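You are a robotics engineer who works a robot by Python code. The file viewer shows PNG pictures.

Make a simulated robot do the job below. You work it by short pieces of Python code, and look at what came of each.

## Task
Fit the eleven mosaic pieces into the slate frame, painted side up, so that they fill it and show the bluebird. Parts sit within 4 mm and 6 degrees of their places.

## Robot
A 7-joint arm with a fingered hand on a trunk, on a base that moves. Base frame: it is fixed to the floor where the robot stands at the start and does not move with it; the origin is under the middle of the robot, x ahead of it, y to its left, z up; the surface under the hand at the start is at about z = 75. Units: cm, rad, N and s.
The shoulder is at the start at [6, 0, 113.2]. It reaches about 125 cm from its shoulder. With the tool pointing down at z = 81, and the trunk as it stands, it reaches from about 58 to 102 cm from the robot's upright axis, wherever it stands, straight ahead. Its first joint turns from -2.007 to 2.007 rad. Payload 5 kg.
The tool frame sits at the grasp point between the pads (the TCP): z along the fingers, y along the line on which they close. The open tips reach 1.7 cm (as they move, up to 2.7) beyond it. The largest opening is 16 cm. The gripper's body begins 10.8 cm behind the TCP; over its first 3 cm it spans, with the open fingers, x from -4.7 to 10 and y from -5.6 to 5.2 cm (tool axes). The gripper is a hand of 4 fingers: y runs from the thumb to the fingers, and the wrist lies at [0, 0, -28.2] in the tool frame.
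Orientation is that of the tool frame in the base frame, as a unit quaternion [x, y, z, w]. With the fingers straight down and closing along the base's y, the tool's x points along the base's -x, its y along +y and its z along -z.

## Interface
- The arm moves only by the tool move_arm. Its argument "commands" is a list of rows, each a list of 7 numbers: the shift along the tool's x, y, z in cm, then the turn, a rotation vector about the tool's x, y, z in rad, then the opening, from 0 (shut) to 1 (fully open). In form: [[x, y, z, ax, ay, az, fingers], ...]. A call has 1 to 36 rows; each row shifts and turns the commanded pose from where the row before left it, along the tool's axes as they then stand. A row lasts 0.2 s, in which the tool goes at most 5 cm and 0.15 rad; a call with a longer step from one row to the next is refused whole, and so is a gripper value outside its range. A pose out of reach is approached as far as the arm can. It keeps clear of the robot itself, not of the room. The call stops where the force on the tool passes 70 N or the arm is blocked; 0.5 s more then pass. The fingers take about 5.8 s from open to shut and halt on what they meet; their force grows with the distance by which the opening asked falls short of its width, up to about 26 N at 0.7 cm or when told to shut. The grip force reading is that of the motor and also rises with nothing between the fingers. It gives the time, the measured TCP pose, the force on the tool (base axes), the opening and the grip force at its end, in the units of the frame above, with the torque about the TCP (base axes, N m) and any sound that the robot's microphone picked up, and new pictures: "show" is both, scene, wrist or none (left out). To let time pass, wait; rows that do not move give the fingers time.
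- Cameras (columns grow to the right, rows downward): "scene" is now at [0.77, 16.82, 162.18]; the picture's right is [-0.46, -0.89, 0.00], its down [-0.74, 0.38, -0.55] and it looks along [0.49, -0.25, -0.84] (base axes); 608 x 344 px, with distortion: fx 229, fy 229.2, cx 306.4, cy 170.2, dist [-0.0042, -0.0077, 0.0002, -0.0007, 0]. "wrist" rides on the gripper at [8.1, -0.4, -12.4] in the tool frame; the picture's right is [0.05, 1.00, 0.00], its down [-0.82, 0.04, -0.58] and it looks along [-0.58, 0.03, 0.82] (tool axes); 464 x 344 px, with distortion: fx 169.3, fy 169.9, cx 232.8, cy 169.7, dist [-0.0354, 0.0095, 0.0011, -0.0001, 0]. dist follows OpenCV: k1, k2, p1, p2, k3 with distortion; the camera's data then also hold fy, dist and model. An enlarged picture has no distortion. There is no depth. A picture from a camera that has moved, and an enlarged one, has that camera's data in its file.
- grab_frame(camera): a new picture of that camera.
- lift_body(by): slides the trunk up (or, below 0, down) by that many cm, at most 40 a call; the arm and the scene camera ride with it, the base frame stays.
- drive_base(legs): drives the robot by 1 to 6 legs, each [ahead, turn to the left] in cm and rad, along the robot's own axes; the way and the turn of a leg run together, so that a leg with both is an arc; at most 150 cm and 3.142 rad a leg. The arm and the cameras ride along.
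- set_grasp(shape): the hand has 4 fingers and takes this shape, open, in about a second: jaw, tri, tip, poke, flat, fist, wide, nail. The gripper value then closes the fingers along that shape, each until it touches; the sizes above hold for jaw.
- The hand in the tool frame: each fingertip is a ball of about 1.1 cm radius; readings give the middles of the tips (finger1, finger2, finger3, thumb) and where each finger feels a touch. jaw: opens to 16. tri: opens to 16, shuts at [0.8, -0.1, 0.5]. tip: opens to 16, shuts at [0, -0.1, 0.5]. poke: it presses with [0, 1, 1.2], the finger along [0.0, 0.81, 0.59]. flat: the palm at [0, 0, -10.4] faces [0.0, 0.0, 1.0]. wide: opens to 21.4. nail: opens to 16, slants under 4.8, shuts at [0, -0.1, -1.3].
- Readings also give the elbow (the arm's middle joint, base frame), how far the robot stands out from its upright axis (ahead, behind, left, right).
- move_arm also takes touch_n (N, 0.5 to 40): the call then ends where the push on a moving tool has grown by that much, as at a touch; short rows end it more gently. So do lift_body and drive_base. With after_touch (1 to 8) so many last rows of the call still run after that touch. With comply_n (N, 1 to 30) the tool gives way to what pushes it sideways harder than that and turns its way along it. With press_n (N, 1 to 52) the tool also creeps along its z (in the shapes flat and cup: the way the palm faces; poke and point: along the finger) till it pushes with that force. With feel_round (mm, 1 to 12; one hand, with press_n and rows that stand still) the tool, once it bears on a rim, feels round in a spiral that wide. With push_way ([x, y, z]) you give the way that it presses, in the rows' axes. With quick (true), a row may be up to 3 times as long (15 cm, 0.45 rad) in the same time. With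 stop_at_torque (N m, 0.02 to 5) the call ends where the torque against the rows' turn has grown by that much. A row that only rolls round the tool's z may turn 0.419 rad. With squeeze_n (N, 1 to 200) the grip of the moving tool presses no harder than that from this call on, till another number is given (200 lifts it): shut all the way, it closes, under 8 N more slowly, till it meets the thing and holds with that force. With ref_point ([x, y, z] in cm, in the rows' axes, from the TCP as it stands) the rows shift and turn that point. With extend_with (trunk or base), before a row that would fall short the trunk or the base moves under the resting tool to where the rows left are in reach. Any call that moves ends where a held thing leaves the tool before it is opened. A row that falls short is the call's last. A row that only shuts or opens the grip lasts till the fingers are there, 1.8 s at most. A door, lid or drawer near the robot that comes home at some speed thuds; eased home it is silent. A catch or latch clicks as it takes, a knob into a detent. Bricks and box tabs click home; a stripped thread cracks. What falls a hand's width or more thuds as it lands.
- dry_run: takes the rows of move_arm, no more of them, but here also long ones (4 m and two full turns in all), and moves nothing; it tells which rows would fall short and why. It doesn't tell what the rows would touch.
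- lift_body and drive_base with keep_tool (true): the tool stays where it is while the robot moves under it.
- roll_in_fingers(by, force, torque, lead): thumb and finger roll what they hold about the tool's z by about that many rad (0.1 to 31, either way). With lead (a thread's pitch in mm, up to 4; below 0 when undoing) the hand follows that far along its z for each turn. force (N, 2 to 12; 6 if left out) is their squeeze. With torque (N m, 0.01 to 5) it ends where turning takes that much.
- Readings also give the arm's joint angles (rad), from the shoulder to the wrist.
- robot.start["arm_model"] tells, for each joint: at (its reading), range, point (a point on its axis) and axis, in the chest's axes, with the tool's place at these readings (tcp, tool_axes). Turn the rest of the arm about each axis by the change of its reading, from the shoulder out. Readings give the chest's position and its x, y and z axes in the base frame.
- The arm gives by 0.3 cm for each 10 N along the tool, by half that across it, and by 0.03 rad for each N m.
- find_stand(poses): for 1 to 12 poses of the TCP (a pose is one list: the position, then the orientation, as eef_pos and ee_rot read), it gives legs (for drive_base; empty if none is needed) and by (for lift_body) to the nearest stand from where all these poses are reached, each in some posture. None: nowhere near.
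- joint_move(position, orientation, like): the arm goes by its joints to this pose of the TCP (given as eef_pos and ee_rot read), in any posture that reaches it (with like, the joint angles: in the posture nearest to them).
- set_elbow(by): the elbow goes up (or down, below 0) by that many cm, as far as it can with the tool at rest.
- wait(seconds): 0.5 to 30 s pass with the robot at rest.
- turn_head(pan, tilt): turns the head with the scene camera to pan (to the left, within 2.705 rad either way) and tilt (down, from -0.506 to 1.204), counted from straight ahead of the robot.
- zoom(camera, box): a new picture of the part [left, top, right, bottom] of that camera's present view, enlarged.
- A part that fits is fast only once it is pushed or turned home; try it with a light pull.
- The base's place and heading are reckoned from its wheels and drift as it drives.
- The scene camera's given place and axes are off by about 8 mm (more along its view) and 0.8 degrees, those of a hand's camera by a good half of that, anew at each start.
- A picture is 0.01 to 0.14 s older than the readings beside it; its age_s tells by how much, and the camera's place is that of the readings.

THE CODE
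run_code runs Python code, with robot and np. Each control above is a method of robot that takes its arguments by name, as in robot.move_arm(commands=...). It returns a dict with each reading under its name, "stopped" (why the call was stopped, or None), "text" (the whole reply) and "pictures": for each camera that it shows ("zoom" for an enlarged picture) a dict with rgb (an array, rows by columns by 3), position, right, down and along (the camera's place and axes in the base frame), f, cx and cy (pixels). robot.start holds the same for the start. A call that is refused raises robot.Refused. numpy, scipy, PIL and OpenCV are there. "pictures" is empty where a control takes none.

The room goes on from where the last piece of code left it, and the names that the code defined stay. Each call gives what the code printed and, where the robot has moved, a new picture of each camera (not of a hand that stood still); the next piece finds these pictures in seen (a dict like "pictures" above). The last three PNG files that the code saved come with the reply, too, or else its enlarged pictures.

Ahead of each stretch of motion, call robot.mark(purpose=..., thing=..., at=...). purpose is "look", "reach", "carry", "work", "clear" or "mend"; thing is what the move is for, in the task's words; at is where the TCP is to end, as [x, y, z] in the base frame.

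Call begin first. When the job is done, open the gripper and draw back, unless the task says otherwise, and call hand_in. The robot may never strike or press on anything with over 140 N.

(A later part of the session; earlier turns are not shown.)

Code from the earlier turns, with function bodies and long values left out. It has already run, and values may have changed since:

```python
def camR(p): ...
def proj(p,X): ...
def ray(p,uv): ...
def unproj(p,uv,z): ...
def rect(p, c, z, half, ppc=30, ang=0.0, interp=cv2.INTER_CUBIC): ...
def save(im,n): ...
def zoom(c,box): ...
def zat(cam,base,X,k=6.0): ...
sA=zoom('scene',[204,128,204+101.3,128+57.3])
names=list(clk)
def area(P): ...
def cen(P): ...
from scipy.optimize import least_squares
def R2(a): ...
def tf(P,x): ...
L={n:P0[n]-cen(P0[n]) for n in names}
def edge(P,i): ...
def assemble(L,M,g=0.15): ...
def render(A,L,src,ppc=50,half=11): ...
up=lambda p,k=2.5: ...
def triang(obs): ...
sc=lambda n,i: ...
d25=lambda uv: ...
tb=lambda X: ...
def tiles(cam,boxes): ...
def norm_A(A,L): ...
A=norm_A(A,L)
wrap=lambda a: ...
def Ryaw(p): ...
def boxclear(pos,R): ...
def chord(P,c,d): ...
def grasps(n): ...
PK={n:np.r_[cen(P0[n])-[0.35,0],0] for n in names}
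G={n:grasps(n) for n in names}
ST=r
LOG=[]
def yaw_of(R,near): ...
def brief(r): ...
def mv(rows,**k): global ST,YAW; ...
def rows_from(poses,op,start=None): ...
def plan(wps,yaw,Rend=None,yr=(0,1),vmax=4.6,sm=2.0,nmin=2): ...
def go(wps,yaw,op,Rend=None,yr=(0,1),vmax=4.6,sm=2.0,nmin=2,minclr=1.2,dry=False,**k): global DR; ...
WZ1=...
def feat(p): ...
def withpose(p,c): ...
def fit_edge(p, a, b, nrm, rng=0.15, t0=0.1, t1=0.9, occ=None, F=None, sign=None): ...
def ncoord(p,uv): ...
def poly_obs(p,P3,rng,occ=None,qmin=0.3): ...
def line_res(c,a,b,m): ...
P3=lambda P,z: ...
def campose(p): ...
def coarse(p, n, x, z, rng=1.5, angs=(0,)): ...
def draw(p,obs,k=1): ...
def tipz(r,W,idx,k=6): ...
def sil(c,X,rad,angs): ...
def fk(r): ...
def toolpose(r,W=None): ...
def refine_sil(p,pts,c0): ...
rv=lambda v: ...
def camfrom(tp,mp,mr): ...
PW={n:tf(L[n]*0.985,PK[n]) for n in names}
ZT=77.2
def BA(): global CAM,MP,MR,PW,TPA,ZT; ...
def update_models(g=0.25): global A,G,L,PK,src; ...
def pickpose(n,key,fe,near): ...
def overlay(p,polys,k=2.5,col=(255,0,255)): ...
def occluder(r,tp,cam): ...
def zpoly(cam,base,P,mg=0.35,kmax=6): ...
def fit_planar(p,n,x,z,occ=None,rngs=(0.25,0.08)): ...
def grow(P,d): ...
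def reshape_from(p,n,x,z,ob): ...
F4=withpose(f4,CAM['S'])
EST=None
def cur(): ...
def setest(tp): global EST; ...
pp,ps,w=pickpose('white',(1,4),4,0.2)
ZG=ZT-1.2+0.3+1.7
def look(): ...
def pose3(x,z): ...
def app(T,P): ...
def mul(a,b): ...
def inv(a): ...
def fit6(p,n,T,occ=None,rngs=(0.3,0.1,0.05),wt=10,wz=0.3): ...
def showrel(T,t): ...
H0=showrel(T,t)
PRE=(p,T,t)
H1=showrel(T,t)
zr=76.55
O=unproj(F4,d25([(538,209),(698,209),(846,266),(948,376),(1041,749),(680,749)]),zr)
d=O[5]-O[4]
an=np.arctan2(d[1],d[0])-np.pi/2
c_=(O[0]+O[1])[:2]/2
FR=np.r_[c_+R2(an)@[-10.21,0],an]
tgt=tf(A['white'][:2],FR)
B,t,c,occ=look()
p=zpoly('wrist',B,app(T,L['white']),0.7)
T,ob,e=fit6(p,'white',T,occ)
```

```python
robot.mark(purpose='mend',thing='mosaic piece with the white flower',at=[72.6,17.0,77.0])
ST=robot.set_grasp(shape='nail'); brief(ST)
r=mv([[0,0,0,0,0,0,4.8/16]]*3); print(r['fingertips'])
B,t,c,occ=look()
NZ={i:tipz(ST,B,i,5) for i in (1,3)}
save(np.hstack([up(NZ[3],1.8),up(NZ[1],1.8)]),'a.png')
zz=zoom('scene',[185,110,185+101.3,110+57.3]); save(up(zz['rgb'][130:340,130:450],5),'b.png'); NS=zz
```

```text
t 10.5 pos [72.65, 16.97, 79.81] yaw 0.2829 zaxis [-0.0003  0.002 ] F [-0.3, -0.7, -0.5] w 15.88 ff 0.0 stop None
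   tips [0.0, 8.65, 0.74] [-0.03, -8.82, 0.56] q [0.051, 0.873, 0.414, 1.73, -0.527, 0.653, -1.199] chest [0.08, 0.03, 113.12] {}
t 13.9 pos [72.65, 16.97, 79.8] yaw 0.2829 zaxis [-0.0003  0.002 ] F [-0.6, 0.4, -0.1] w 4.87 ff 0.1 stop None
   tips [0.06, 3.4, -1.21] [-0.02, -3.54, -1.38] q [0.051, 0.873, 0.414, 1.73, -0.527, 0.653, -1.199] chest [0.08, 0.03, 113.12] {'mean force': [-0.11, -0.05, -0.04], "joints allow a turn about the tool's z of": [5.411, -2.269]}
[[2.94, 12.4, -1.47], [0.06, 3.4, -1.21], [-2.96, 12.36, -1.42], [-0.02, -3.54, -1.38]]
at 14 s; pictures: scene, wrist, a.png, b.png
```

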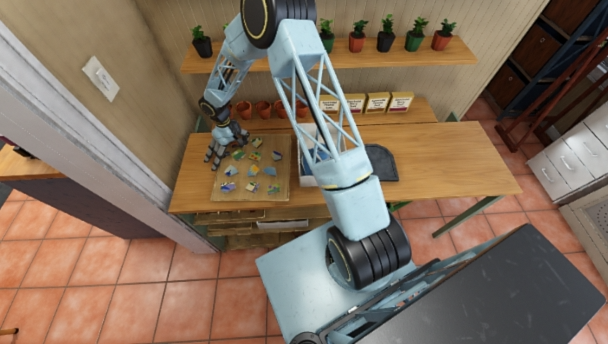

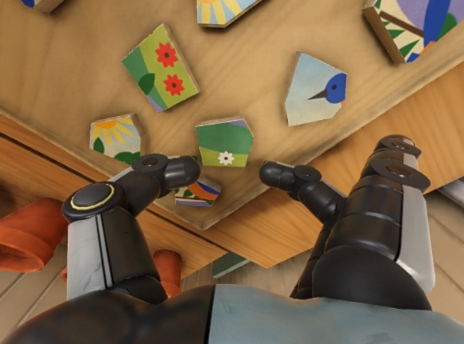

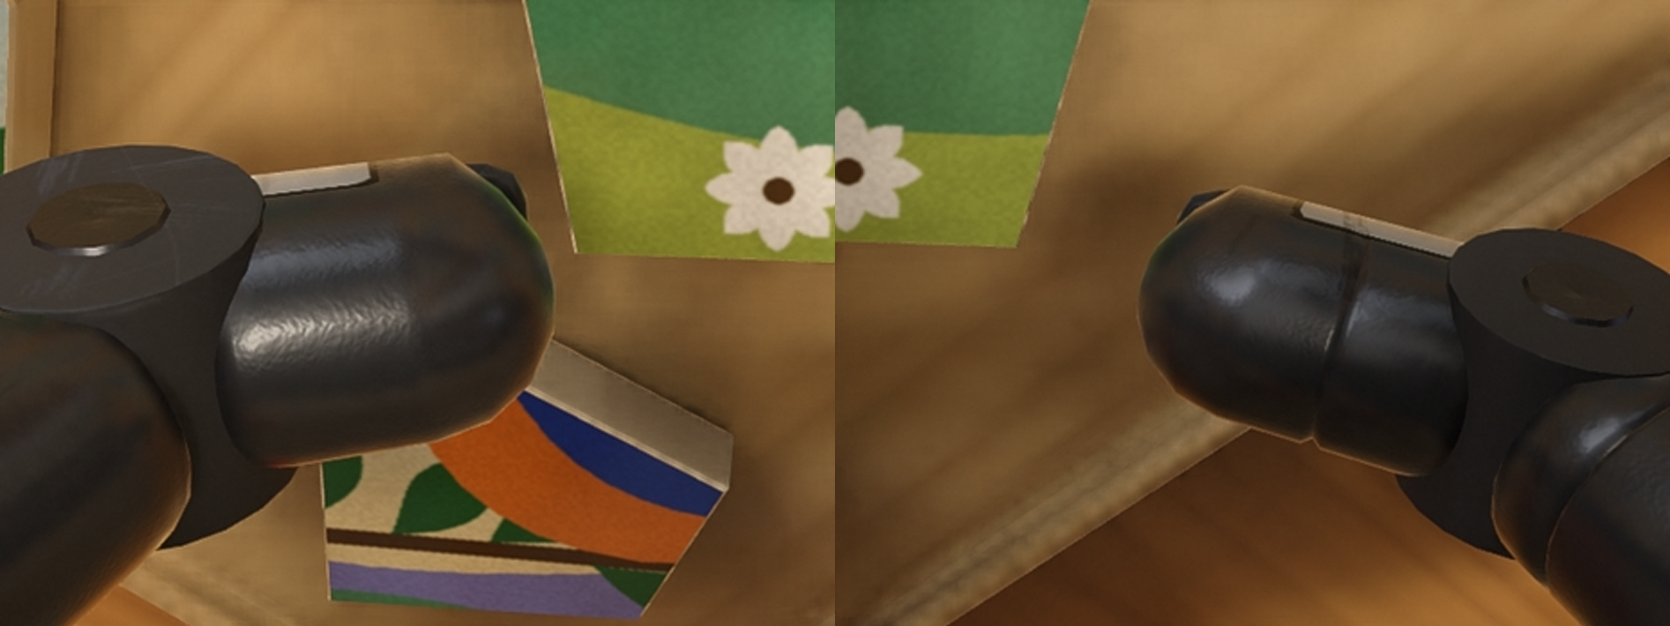

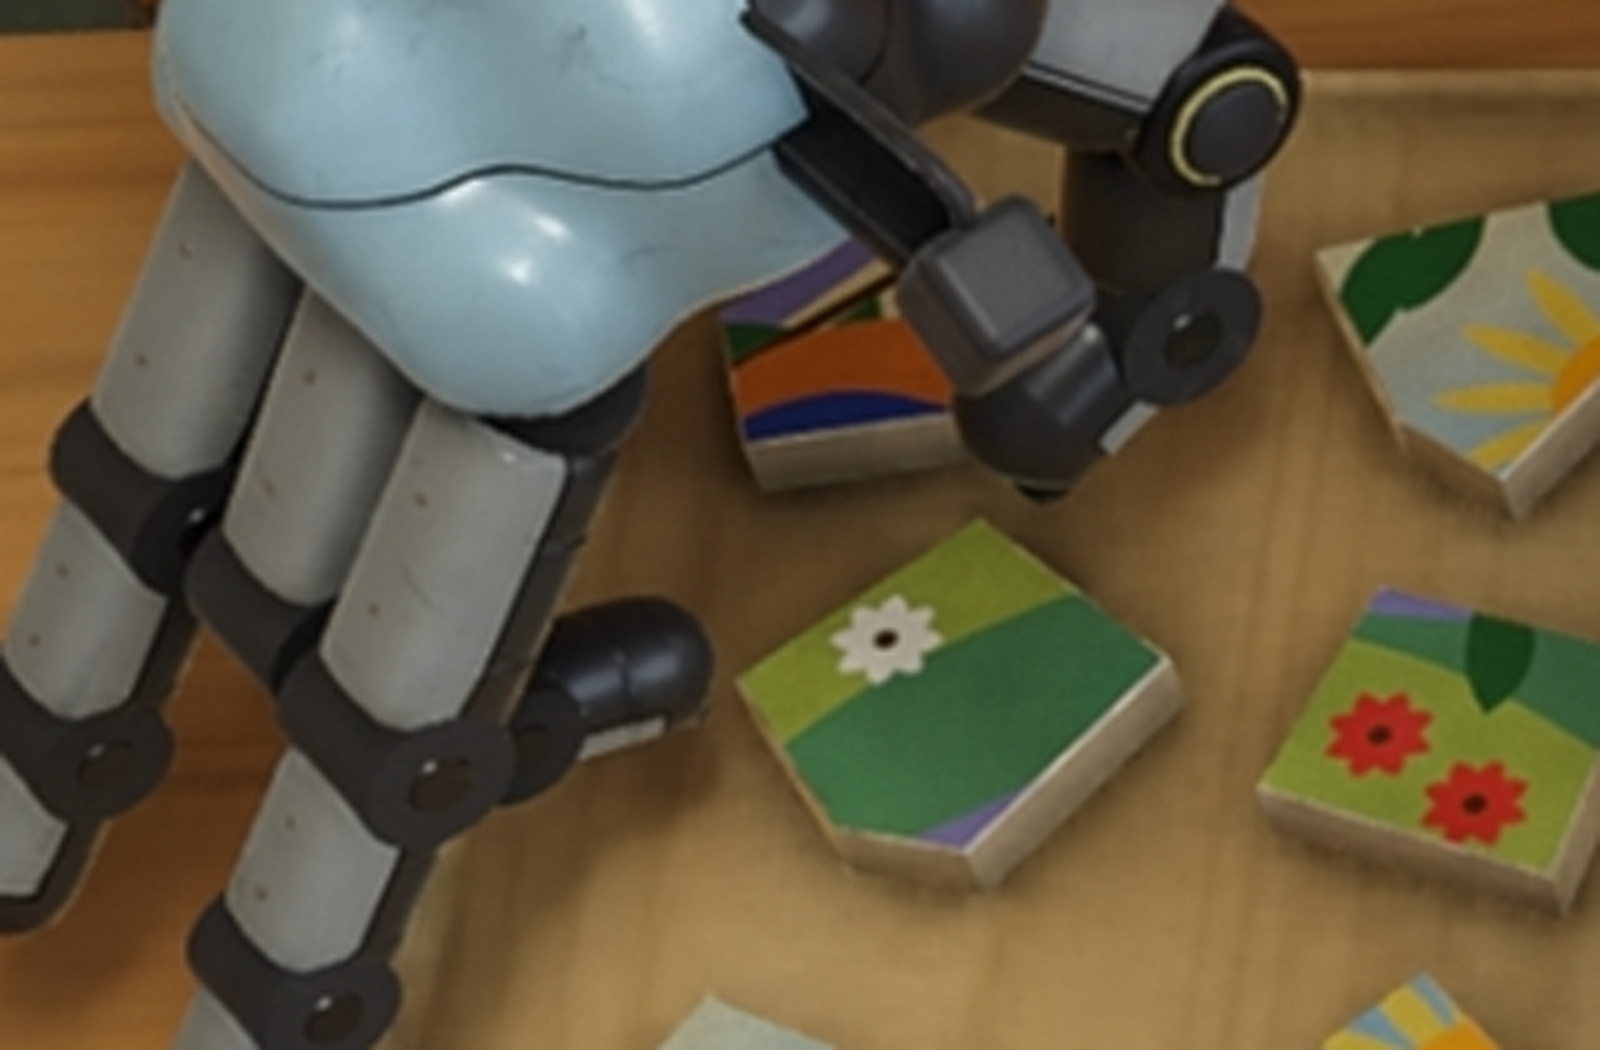

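```python
def toplane(p,uv,t,x):
    d=ray(p,uv)@t[1]; o=(p['position']-t[0])@t[1]; return o+d*((x-o[0])/d[:,0])[:,None]
N3=withpose(NZ[3],c); N1=withpose(NZ[1],c)
for x in (0.6,0.3,0): print(x,toplane(N3,np.array([(485,164),(513,173),(527,210)])/1.8,t,x).round(2).tolist(),toplane(N1,np.array([(1215-835,191),(1195-835,197),(1178-835,222)])/1.8,t,x).round(2).tolist())
print('joints',toplane(N3,np.array([(98,217)])/1.8,t,1.45).round(2),toplane(N1,np.array([(1578-835,287)])/1.8,t,1.25).round(2))
NSS=withpose(NS,CAM['S'])
for a,b,P in(((1045,502),(505,168),N3),((1193,338),(98,217),N3),((525,742),(1578-835,287),N1)):
    X,e=triang([(NSS,np.array(a)/5+130),(P,np.array(b)/1.8)]); print(((X-t[0])@t[1]).round(2),e)
a=zoom('wrist',[170,140,247,197]);b=zoom('wrist',[235,140,312,197])
save(np.clip(np.hstack([up(a['rgb'][60:220,70:230],5),up(b['rgb'][90:250,120:280],5)])*1.8,0,255),'a.png')
p=withpose(WZ1['breast'],CAM['W1']); q=withpose(sA,CAM['S'])
for z_ in (75.8,76.0,76.2,76.4,76.6):
    print(z_,[tb(x)[:2] for x in unproj(p,[(190,262),(400,232)],z_)],[tb(x)[:2] for x in unproj(q,d25([(450,92),(300,215)]),z_)])
save(up(p,3),'b.png')
```

```text
0.6 [[0.6, -3.26, 0.2], [0.6, -2.96, 0.06], [0.6, -2.71, -0.59]] [[0.6, 3.17, -0.04], [0.6, 2.96, -0.17], [0.6, 2.73, -0.63]]
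0.3 [[0.3, -3.38, 0.7], [0.3, -3.07, 0.55], [0.3, -2.81, -0.12]] [[0.3, 3.3, 0.45], [0.3, 3.08, 0.32], [0.3, 2.84, -0.16]]
0 [[0.0, -3.5, 1.2], [0.0, -3.18, 1.05], [0.0, -2.91, 0.35]] [[0.0, 3.43, 0.94], [0.0, 3.2, 0.8], [0.0, 2.95, 0.31]]
joints [[ 1.45 -5.77 -2.34]] [[ 1.25  5.71 -2.32]]
[ 0.71 -3.03 -0.03] [array([-0.3,  0.1]), array([-1.3, -0.3])]
[ 1.16 -6.   -1.91] [array([0. , 0.1]), array([-0.3,  0.4])]
[ 1.22  5.71 -2.36] [array([0.5, 0.5]), array([0.4, 3. ])]
75.8 [array([73.5, 47.2]), array([66.8, 52.8])] [array([73.7, 48. ]), array([68.6, 52.3])]
76.0 [array([73.3, 47.1]), array([66.6, 52.6])] [array([73.6, 47.9]), array([68.4, 52.2])]
76.2 [array([73.2, 47. ]), array([66.5, 52.5])] [array([73.4, 47.8]), array([68.2, 52.1])]
76.4 [array([73. , 46.9]), array([66.4, 52.3])] [array([73.2, 47.8]), array([68.1, 52. ])]
76.6 [array([72.8, 46.8]), array([66.2, 52.2])] [array([73. , 47.7]), array([67.9, 52. ])]
at 14 s; pictures: a.png, b.png
```

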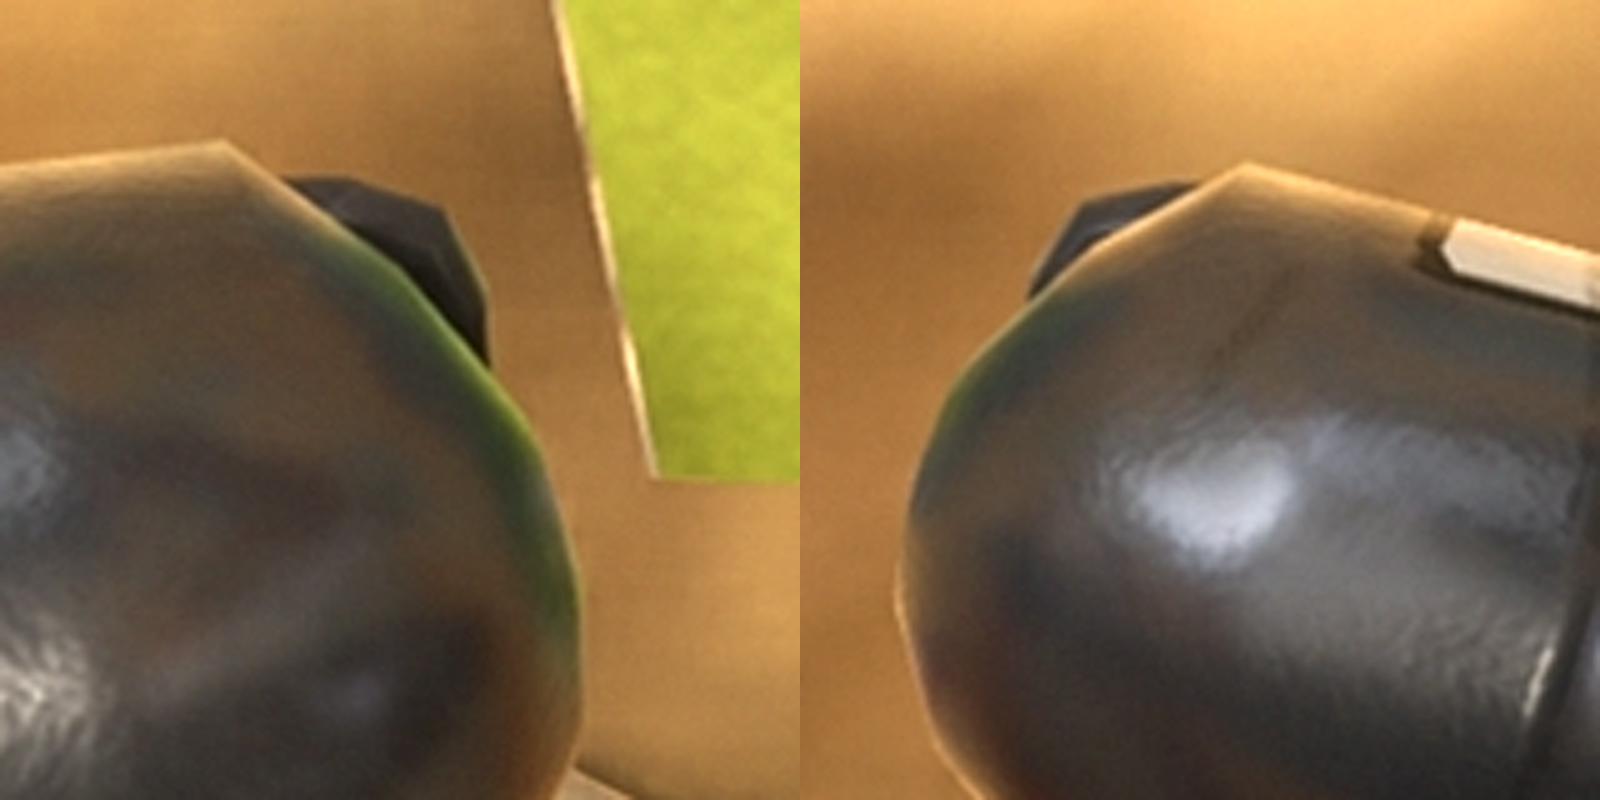

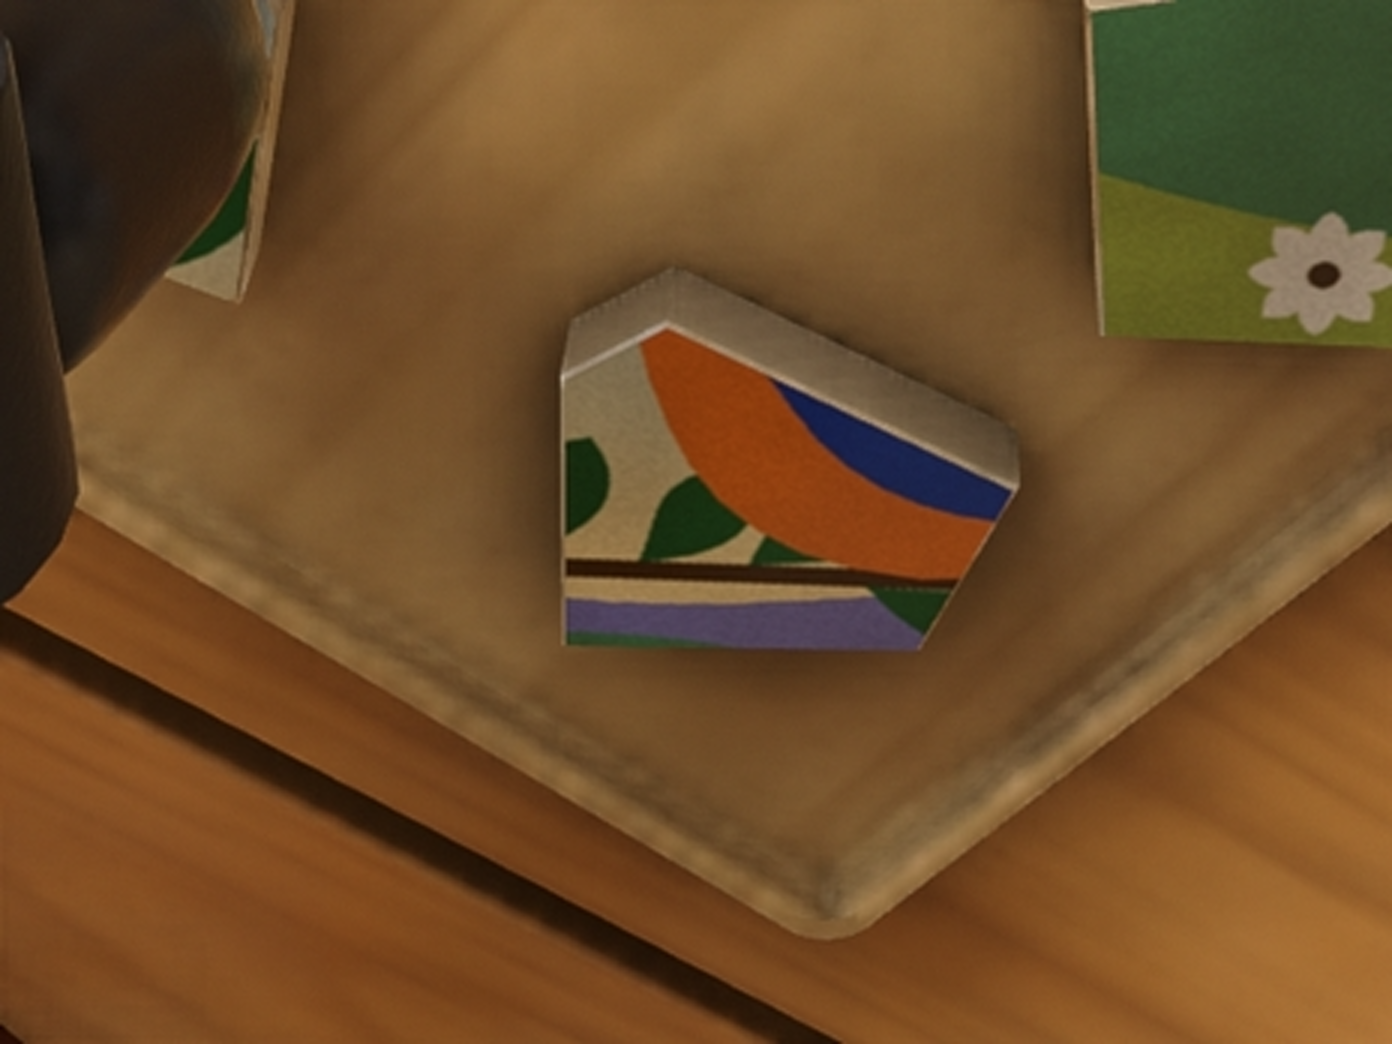

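```python
ZT=76.8
def locate(n,search=False,T=None,wt=500):
    B,t,c,occ=look(); x=PK[n]
    if T is None:
        x,q=coarse(B,n,x,ZT,3.5 if search else 0.8,np.arange(-0.4,0.41,0.04) if search else (-0.04,0,0.04)); print('  match %.2f'%q,(x-PK[n]).round(2))
        T=pose3(x,ZT)
    p=zpoly('wrist',B,app(T,L[n]),0.8); T,ob,e=fit6(p,n,T,occ,wt=wt)
    print('  tool',t[0].round(2),'piece',T[0].round(2),'res',e.round(1)); h=showrel(T,t)
    save(draw(p,ob,1.5),'a.png'); return T,h,t,p,ob
def flat(T): return np.r_[T[0][:2],np.arctan2(T[1][1,0],T[1][0,0])]
T,h,t,p,ob=locate('white'); PK['white']=flat(T)
pp,ps,w=pickpose('white',(1,4),4,0.2); print(pp,ps)
r=go([[*pp,T[0][2]+1.2]],ps,6.0/16,vmax=1.0,sm=0.3,nmin=3)
T,h,t,p,ob=locate('white')
```

```text
match 0.97 [ 0.06 -0.65  0.  ]
  tool [72.64 16.99 79.73] piece [72.56 16.34 76.8 ] res [-0.1  0.2 -0.1 -0.   0.2 -0.  -0.1 -0.1  0.2 -0.1]
  in tool: pos [ 0.257 -0.605  2.933] normal [0.001 0.002] yaw -0.2014
[72.70668989 16.38054811] 0.27441755154817377
rows 4 box clearance 22.7
t 15.2 pos [72.69, 16.25, 77.94] yaw 0.2747 zaxis [-0.002  -0.0003] F [0.3, -0.3, -1.0] w 6.0 ff 0.1 stop None
   tips [-0.02, 3.99, -0.36] [-0.02, -4.26, -0.52] q [0.051, 0.895, 0.4, 1.726, -0.536, 0.632, -1.192] chest [0.08, 0.03, 113.12] {"joints allow a turn about the tool's z of": [5.411, -2.269]}
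  match 0.96 [-0.05 -0.05  0.  ]
  tool [72.72 16.33 78.05] piece [72.54 16.32 76.79] res [-0.  -0.3  0.1  0.1 -0.   0.  -0.2 -0.1  0.2  0.2]
  in tool: pos [0.171 0.044 1.264] normal [0.001 0.001] yaw -0.1924
at 15 s; pictures: scene, wrist, a.png
```

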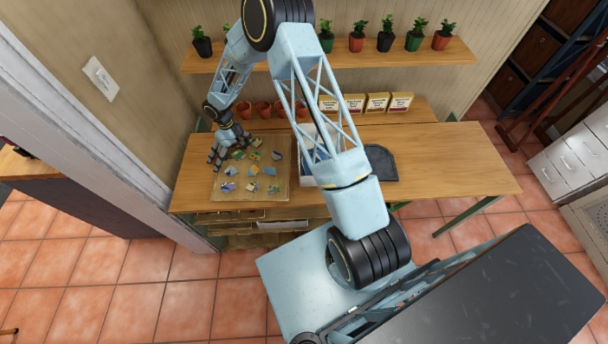

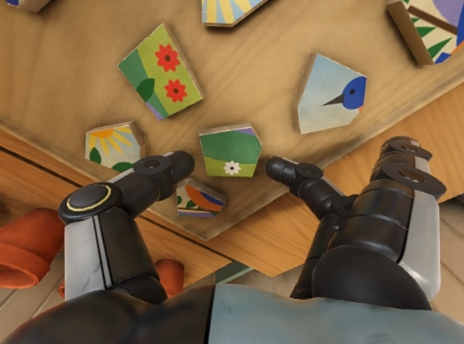

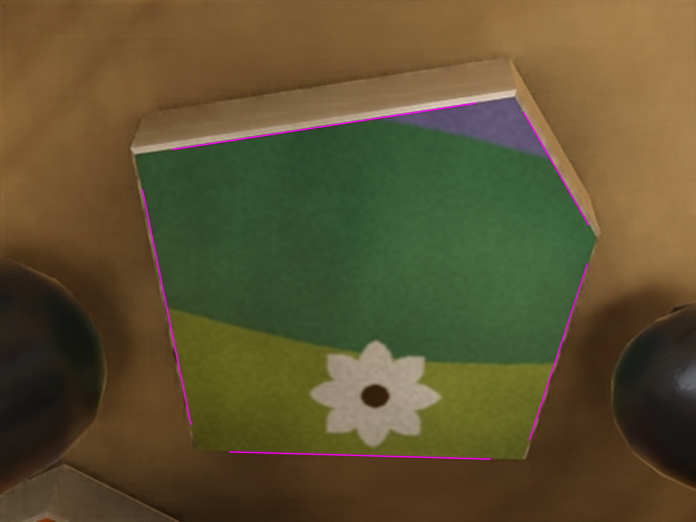

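```python
gc=app(h,G['white'][(1,4)]['c'][None])[0]; d=gc-[0,0,-0.38]; print(d)
r=mv([[*(d*0.4),0,0,0,5.4/16],[*(d*0.4),0,0,0,5.4/16],[*(d*0.2),0,0,0,5.4/16],[0,0,0,0,0,0,5.4/16],[0,0,0,0,0,0,0],[0,0,0,0,0,0,0],[0,0,0,0,0,0,0]],squeeze_n=8)
def held(n,H):
    B,t,c,occ=look(); T=mul(t,H); x,q=coarse(B,n,flat(T),T[0][2],0.8,np.arange(-0.2,0.21,0.04)); print('  match %.2f'%q,(x-flat(T)).round(2))
    if np.abs(x-flat(T)).max()>0.1: T=(np.r_[x[:2],T[0][2]],rv([0,0,x[2]-flat(T)[2]])@T[1])
    return locate(n,T=T,wt=10)
T,h,t,p,ob=held('white',(h[0]-d,h[1])); print(ST['fingertips'])
```

```text
[0.02102935 0.0461258  1.64421167]
t 17.2 pos [72.73, 16.47, 76.37] yaw 0.2747 zaxis [-0.0028  0.0057] F [-0.3, 0.5, 0.2] w 5.23 ff 8.7 stop None
   tips [0.02, 3.47, -0.71] [0.0, -3.62, -1.01] q [0.042, 0.922, 0.387, 1.719, -0.545, 0.611, -1.187] chest [0.08, 0.03, 113.12] {'mean force': [0.29, -0.02, -0.17], 'touch': [[3.21, 10.55, 0.51], [0.13, 2.58, -0.72], None, [0.08, -2.75, -0.72]], "joints allow a turn about the tool's z of": [5.411, -2.269]}
  match 0.93 [ 0.16 -0.09  0.  ]
  tool [72.71 16.43 76.34] piece [72.54 16.28 77.07] res [-0.1 -0.1  0.2 -0.1 -0.  -0.  -0.  -0.  -0.3  0.6]
  in tool: pos [ 0.208 -0.096 -0.725] normal [0.015 0.018] yaw -0.1936
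[[2.97, 10.57, -0.06], [0.02, 3.47, -0.71], [-3.0, 10.29, 0.05], [0.0, -3.62, -1.01]]
at 17 s; pictures: scene, wrist, a.png
```

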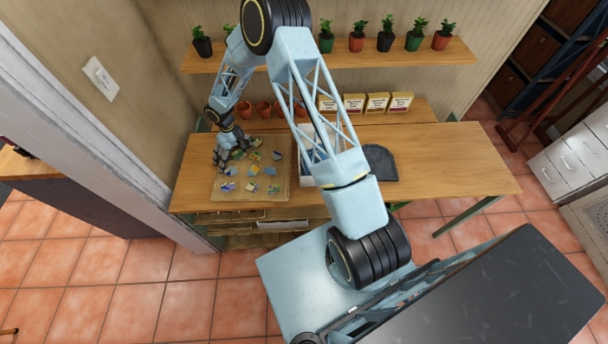

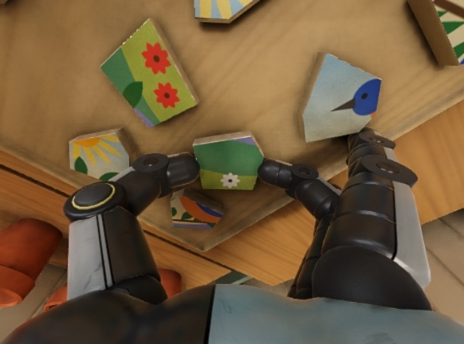

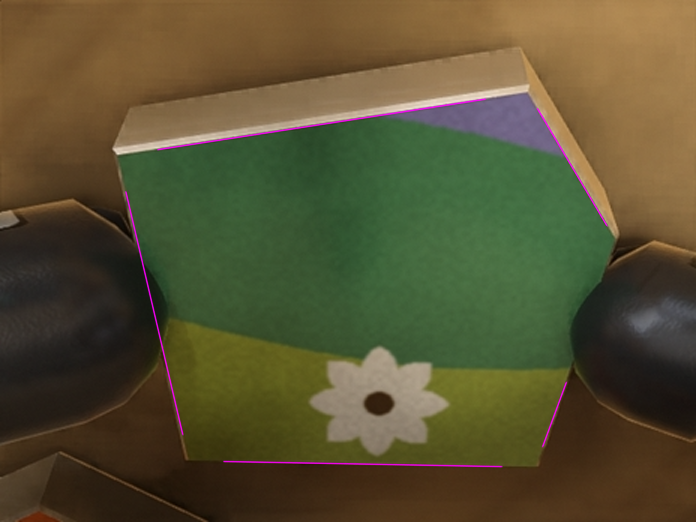

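```python
HW=h
for r_ in LOG: print(r_['clock'],r_['gripper_width'],r_['finger_force'],r_['fingertips'],r_.get('touch'))
B,t,c,occ=look()
save(overlay(B,[P3(PW[n],ZT) for n in names]),'a.png')
zz=zoom('scene',[185,120,185+101.3,120+57.3]); save(overlay(withpose(zz,CAM['S']),[P3(PW[n],ZT) for n in names]),'b.png')
```

```text
3.6 6.96 0.0 [[2.98, 12.18, -1.22], [0.01, 4.57, 0.63], [-3.05, 12.2, -1.35], [-0.03, -4.82, 0.39]] None
5.5 6.97 0.1 [[3.01, 11.75, -0.89], [0.01, 4.57, 0.63], [-3.05, 12.2, -1.35], [-0.03, -4.82, 0.39]] None
7.1 6.97 0.1 [[2.97, 11.95, -1.1], [0.01, 4.57, 0.63], [-3.03, 12.54, -1.51], [-0.03, -4.82, 0.39]] None
8.2 4.83 5.7 [[2.94, 12.31, -1.26], [-0.02, 3.49, 0.57], [-3.03, 12.54, -1.51], [-0.02, -3.71, 0.37]] [None, [0.09, 2.57, 0.86], None, [0.08, -2.77, 0.87]]
9.3 3.37 0.0 [[3.07, 12.24, -1.18], [0.05, 2.44, 0.59], [-3.06, 12.24, -1.21], [0.06, -2.83, 0.29]] None
13.9 4.87 0.1 [[2.94, 12.4, -1.47], [0.06, 3.4, -1.21], [-2.96, 12.36, -1.42], [-0.02, -3.54, -1.38]] None
15.2 6.0 0.1 [[2.98, 12.47, -1.51], [-0.02, 3.99, -0.36], [-3.08, 12.29, -1.3], [-0.02, -4.26, -0.52]] None
17.2 5.23 8.7 [[2.97, 10.57, -0.06], [0.02, 3.47, -0.71], [-3.0, 10.29, 0.05], [0.0, -3.62, -1.01]] [[3.21, 10.55, 0.51], [0.13, 2.58, -0.72], None, [0.08, -2.75, -0.72]]
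at 17 s; pictures: a.png, b.png
```

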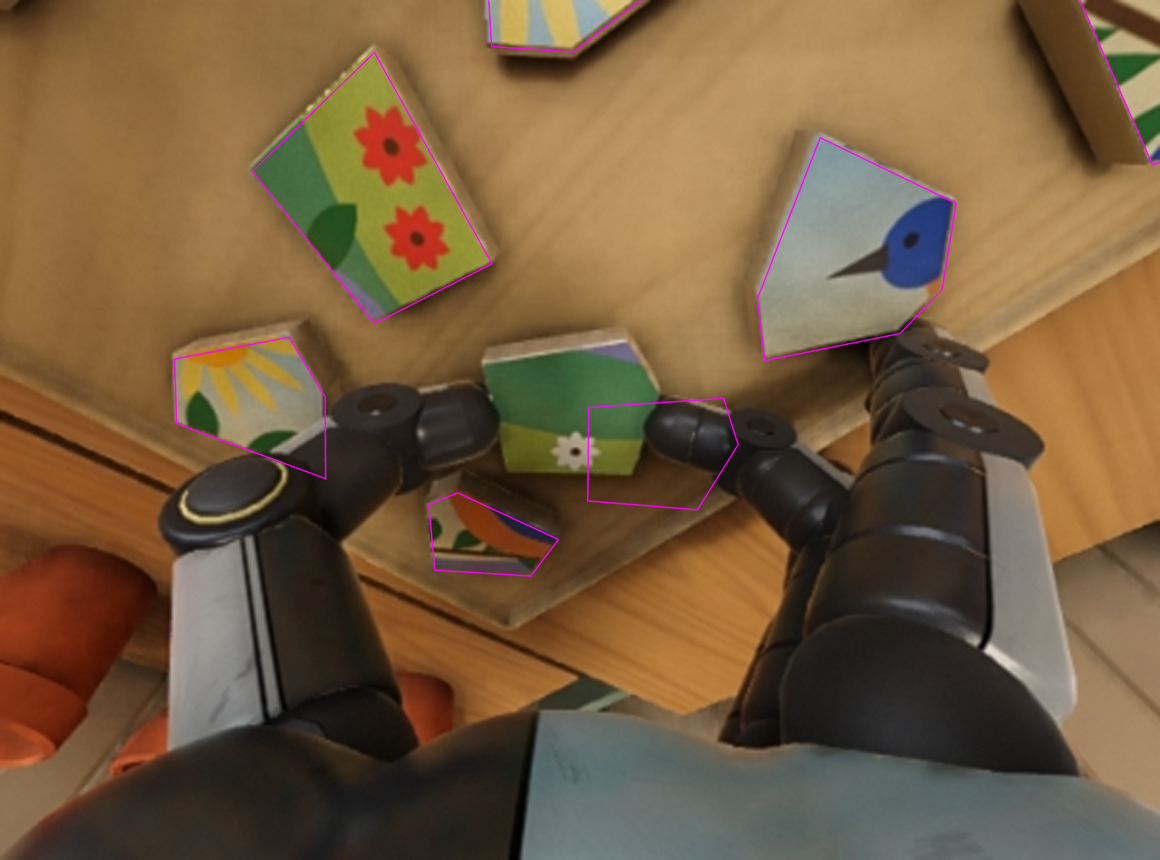

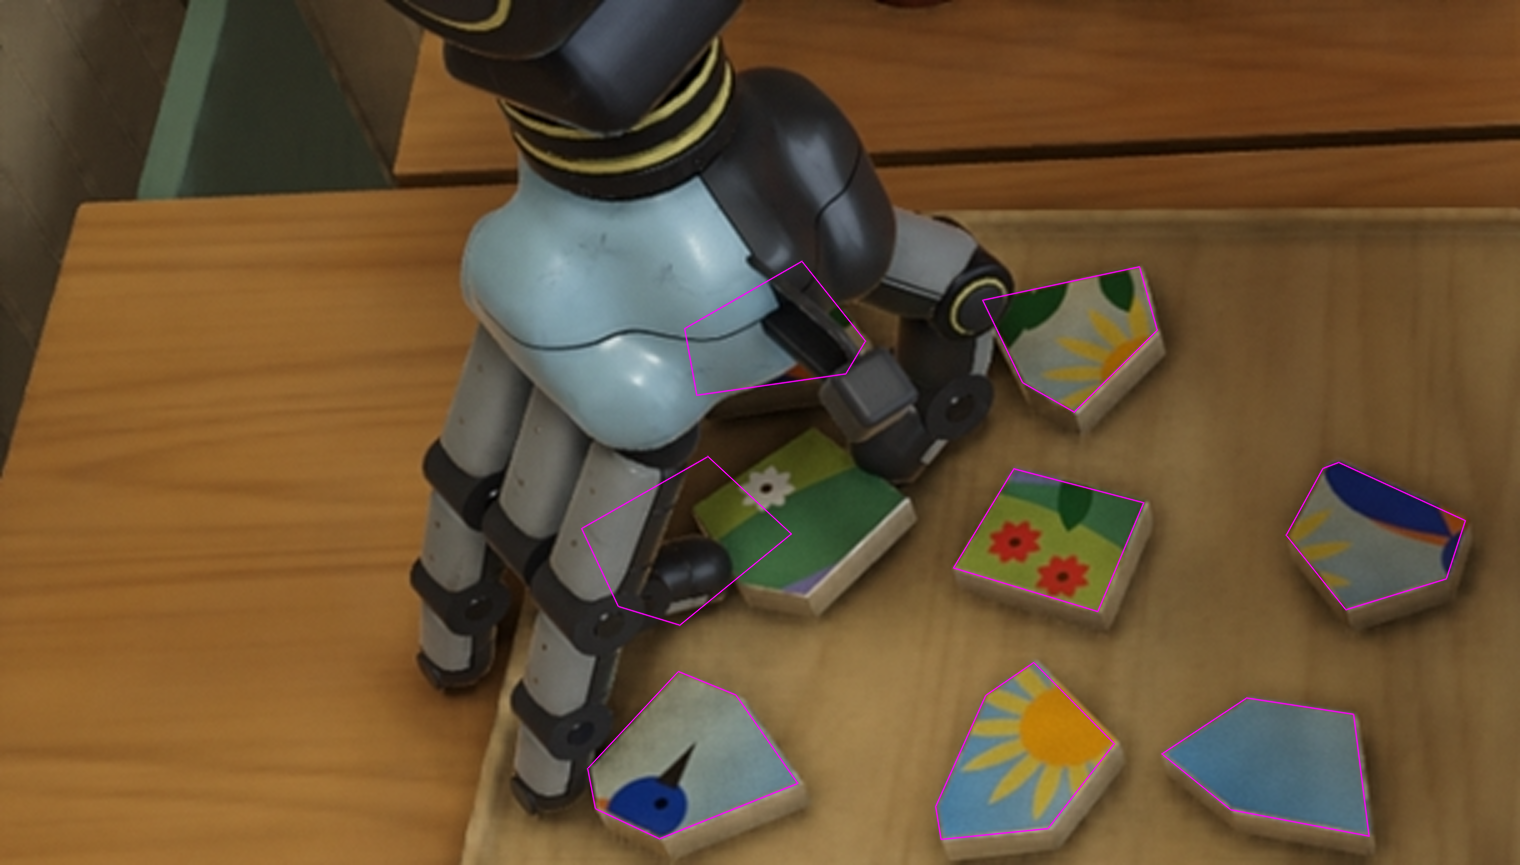

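```python
robot.mark(purpose='carry',thing='mosaic piece with the white flower',at=[*map(float,tgt),76.8])
r=mv([[0,0,-0.6,0,0,0,0.0],[0,0,-0.8,0,0,0,0.0],[0,0,-0.8,0,0,0,0.0],[0,0,-0.8,0,0,0,0.0]])
T,h,t,p,ob=held('white',HW); print(ST['fingertips'])
```

```text
t 18.4 pos [72.67, 16.55, 79.3] yaw 0.2770 zaxis [-0.0003  0.002 ] F [-0.5, 0.0, 0.0] w 5.09 ff 8.1 stop None
   tips [-0.02, 3.41, -0.9] [-0.05, -3.72, -1.11] q [0.056, 0.876, 0.408, 1.731, -0.527, 0.646, -1.197] chest [0.08, 0.03, 113.12] {'touch': [None, [0.13, 2.66, -0.87], None, [0.13, -2.68, -0.99]], "joints allow a turn about the tool's z of": [5.411, -2.269]}
  match 0.93 [0.05 0.   0.  ]
  tool [72.66 16.52 79.35] piece [72.47 16.41 80.23] res [-0.1  0.1 -0.   0.   0.1 -0.1 -0.  -0.1  0.1  0. ]
  in tool: pos [ 0.208 -0.058 -0.88 ] normal [0.018 0.033] yaw -0.1942
[[3.01, 10.01, 0.27], [-0.02, 3.41, -0.9], [-2.96, 9.5, 0.41], [-0.05, -3.72, -1.11]]
at 18 s; pictures: scene, wrist, a.png
```

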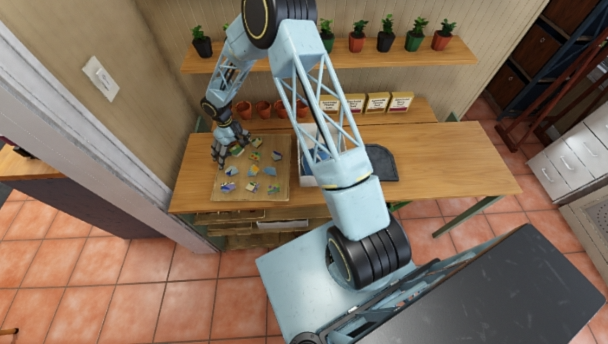

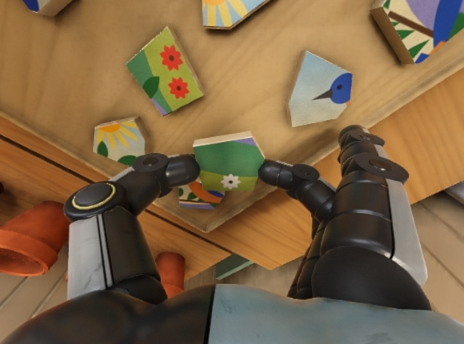

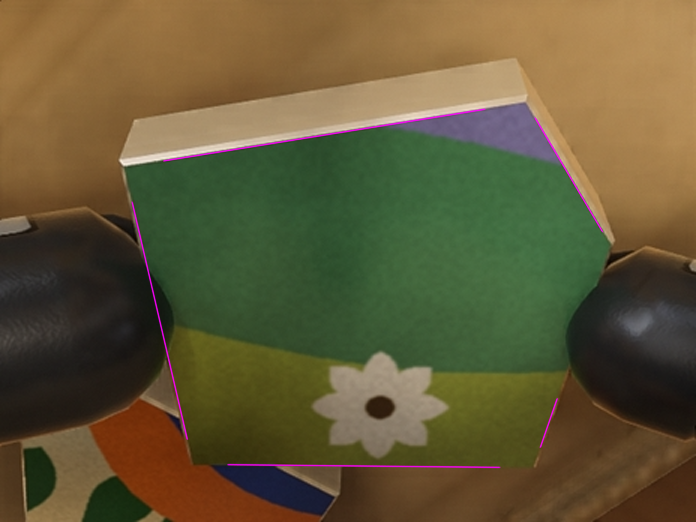

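```python
HW=h
r=mv([[0,0,-0.25,0,0,0,4.4/16]]*6)
T,h,t,p,ob=held('white',HW); print(ST['fingertips'])
```

```text
t 20.1 pos [72.74, 16.48, 80.94] yaw 0.2747 zaxis [-0.0023  0.0017] F [-0.5, -0.2, -1.3] w 5.09 ff 7.8 stop None
   tips [-0.02, 3.41, -0.9] [-0.05, -3.72, -1.11] q [0.065, 0.855, 0.421, 1.733, -0.517, 0.667, -1.206] chest [0.08, 0.02, 113.12] {'touch': [None, [0.14, 2.63, -0.77], None, [0.08, -2.7, -1.02]], "joints allow a turn about the tool's z of": [5.411, -2.269]}
  match 0.93 [ 0.   -0.05  0.  ]
  tool [72.69 16.42 80.9 ] piece [72.5  16.31 81.79] res [ 0.1  0.3 -1.1  0.4  0.3 -0.2  0.4 -0.2 -0.2 -0.2]
  in tool: pos [ 0.214 -0.061 -0.891] normal [0.02 0.04] yaw -0.1981
[[3.01, 10.01, 0.27], [-0.02, 3.41, -0.9], [-2.96, 9.5, 0.41], [-0.05, -3.72, -1.11]]
at 20 s; pictures: scene, wrist, a.png
```

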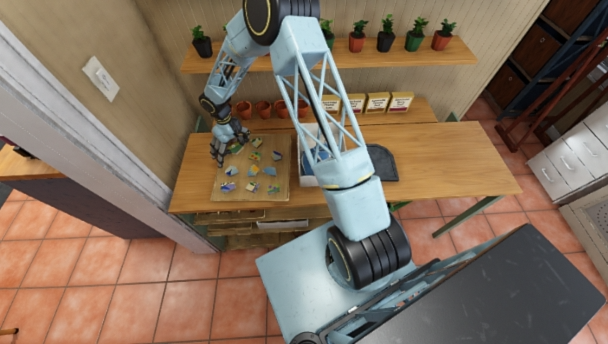

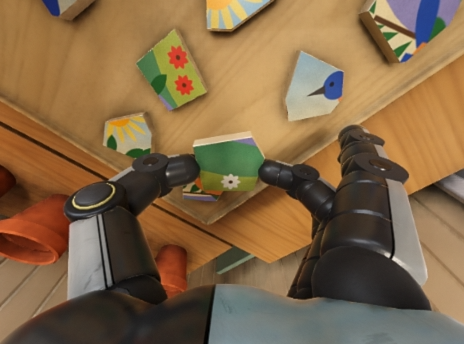

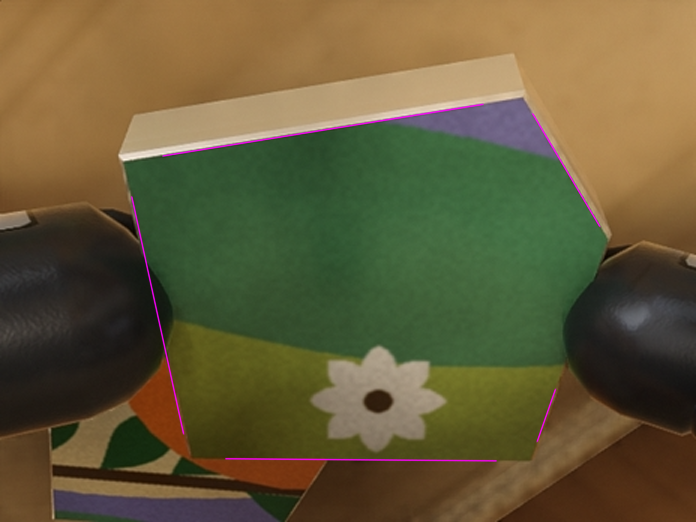

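```python
r=mv([[0,0,-0.2,0,0,0,4.4/16]]*5,squeeze_n=3)
T,h,t,p,ob=held('white',HW); print(ST['fingertips'])
```

```text
t 21.5 pos [72.7, 16.39, 81.94] yaw 0.2747 zaxis [-0.0023  0.0017] F [0.2, 0.2, -0.7] w 5.09 ff 2.8 stop None
   tips [-0.02, 3.55, -0.85] [0.07, -3.74, -1.16] q [0.068, 0.841, 0.428, 1.733, -0.51, 0.681, -1.211] chest [0.09, 0.04, 113.11] {'touch': [None, [0.08, 2.72, -0.73], None, [0.08, -2.59, -1.01]], "joints allow a turn about the tool's z of": [5.411, -2.269]}
  match 0.94 [-0.05  0.05  0.  ]
  tool [72.74 16.45 81.89] piece [72.53 16.41 82.77] res [ 0.1 -0.2  0.1 -0.1 -0.2  0.1 -0.   0.   0.   0. ]
  in tool: pos [ 0.213  0.021 -0.881] normal [0.027 0.057] yaw -0.1921
[[2.97, 10.84, -0.31], [-0.02, 3.55, -0.85], [-2.98, 10.82, -0.26], [0.07, -3.74, -1.16]]
at 22 s; pictures: scene, wrist, a.png
```

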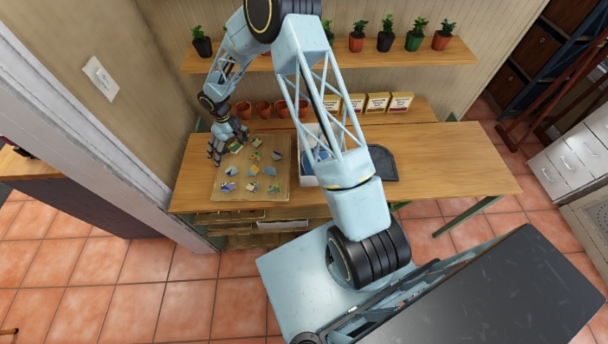

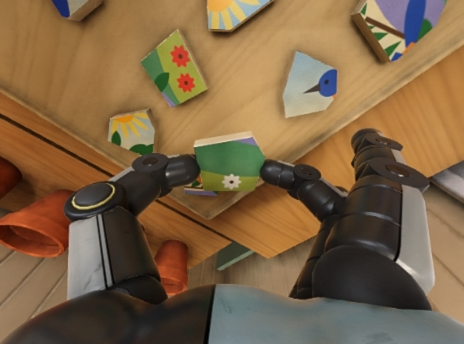

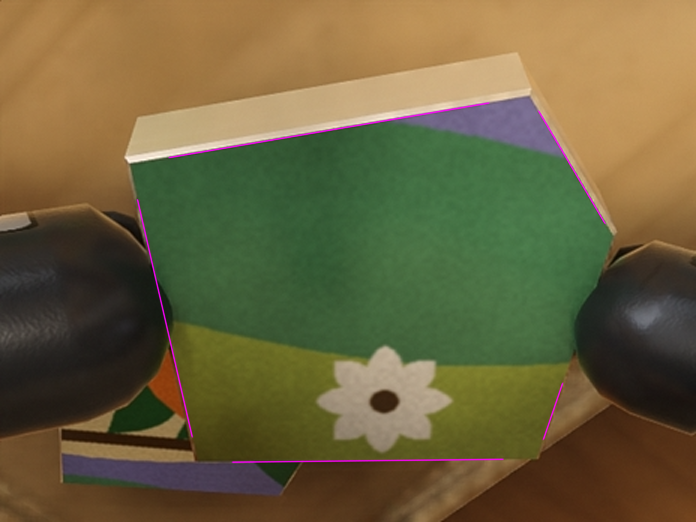

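```python
HW=h; ZF=76.1
def place_T(n,dz=0): 
    return pose3(np.r_[tf(A[n][:2],FR),A[n][2]+FR[2]],ZF+1.2+dz)
tt=mul(place_T('white',5),inv(HW)); yw=yaw_of(tt[1],-3.6); print(tt[0],yw,tt[1][:2,2])
p0=cur()[0]
r=go([[p0[0]-1,p0[1]-1,90.5],[tt[0][0]+1,tt[0][1]+1,90.5],tt[0]],yw,4.4/16,Rend=tt[1],yr=(0.0,0.93),sm=3)
```

```text
[ 34.9095345  -35.88425283  81.41426265] -3.6251841411806116 [-0.00289449 -0.06282129]
rows 30 box clearance 3.4
every row is in reach
fingertips at the last pose, as now bent (base frame): [[32.5, -46.8, 82.4], [33.2, -38.9, 82.5], [27.2, -44.0, 82.2], [36.6, -32.6, 82.4]]
t 28.1 pos [34.85, -35.83, 81.23] yaw -3.6184 zaxis [ 0.0028 -0.0645] F [-0.3, 0.4, -0.8] w 5.07 ff 3.4 stop None
   tips [-0.02, 3.55, -0.85] [0.02, -3.84, -1.26] q [0.604, 0.576, -0.297, 2.358, 0.595, 0.213, 0.618] chest [0.08, 0.02, 113.12] {'touch': [None, [0.14, 2.62, -0.81], None, [0.1, -2.64, -1.01]], "joints allow a turn about the tool's z of": [2.967, -5.411]}
at 28 s; pictures: scene, wrist
```

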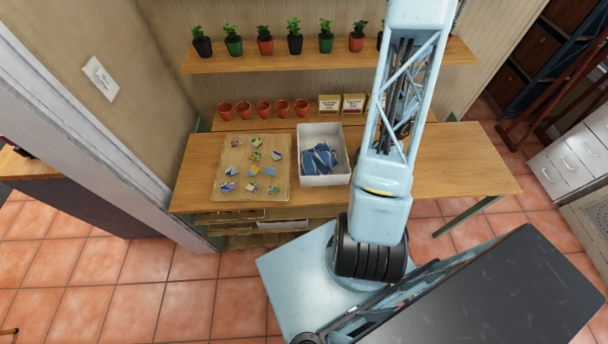

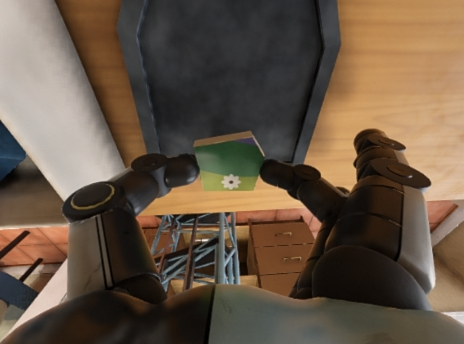

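```python
T,h,t,p,ob=held('white',HW); print(ST['fingertips']); HW=h
B,t,c,occ=look(); ST3=ST; t3=t; c3=c; occ3=occ
FZ=[withpose(zoom('wrist',b),c) for b in ([95,0,195,74],[265,0,365,74],[100,60,200,134],[260,60,360,134],[115,120,215,194],[245,120,345,194])]
def arch(a): # top x, top half, x2,y2, x3, half width, bottom x ; clockwise from above
    h_=[(a[0],-a[1]),(a[2],-a[3]),(a[4],-a[5]),(a[6],-a[5])]
    return np.array(h_+[(x,-y) for x,y in h_[::-1]])
AO=np.array([10.21,2.61,7.85,6.98,3.42,9.3,-10.21]); FO=arch(AO); ZR=76.55
br=lambda im:(255*(im/255.)**0.65)
l=[br(overlay(p,[P3(tf(FO,FR),ZR),P3(tf(grow(FO,-1.4),FR),ZR)],1.6)) for p in FZ]
save(np.vstack([np.hstack(l[0:2]),np.hstack(l[4:6])]),'a.png')
```

```text
match 0.81 [ 0.07  0.01 -0.04]
  tool [ 34.95 -35.84  81.28] piece [ 35.14 -35.86  82.18] res [-0.   0.1 -0.2  0.1  0.1 -0.1  0.2 -0.2 -0.  -0. ]
  in tool: pos [ 0.21  -0.019 -0.889] normal [0.03  0.057] yaw -0.1931
[[3.04, 10.93, -0.45], [-0.02, 3.55, -0.85], [-3.02, 11.03, -0.28], [0.02, -3.84, -1.26]]
at 28 s; pictures: a.png
```

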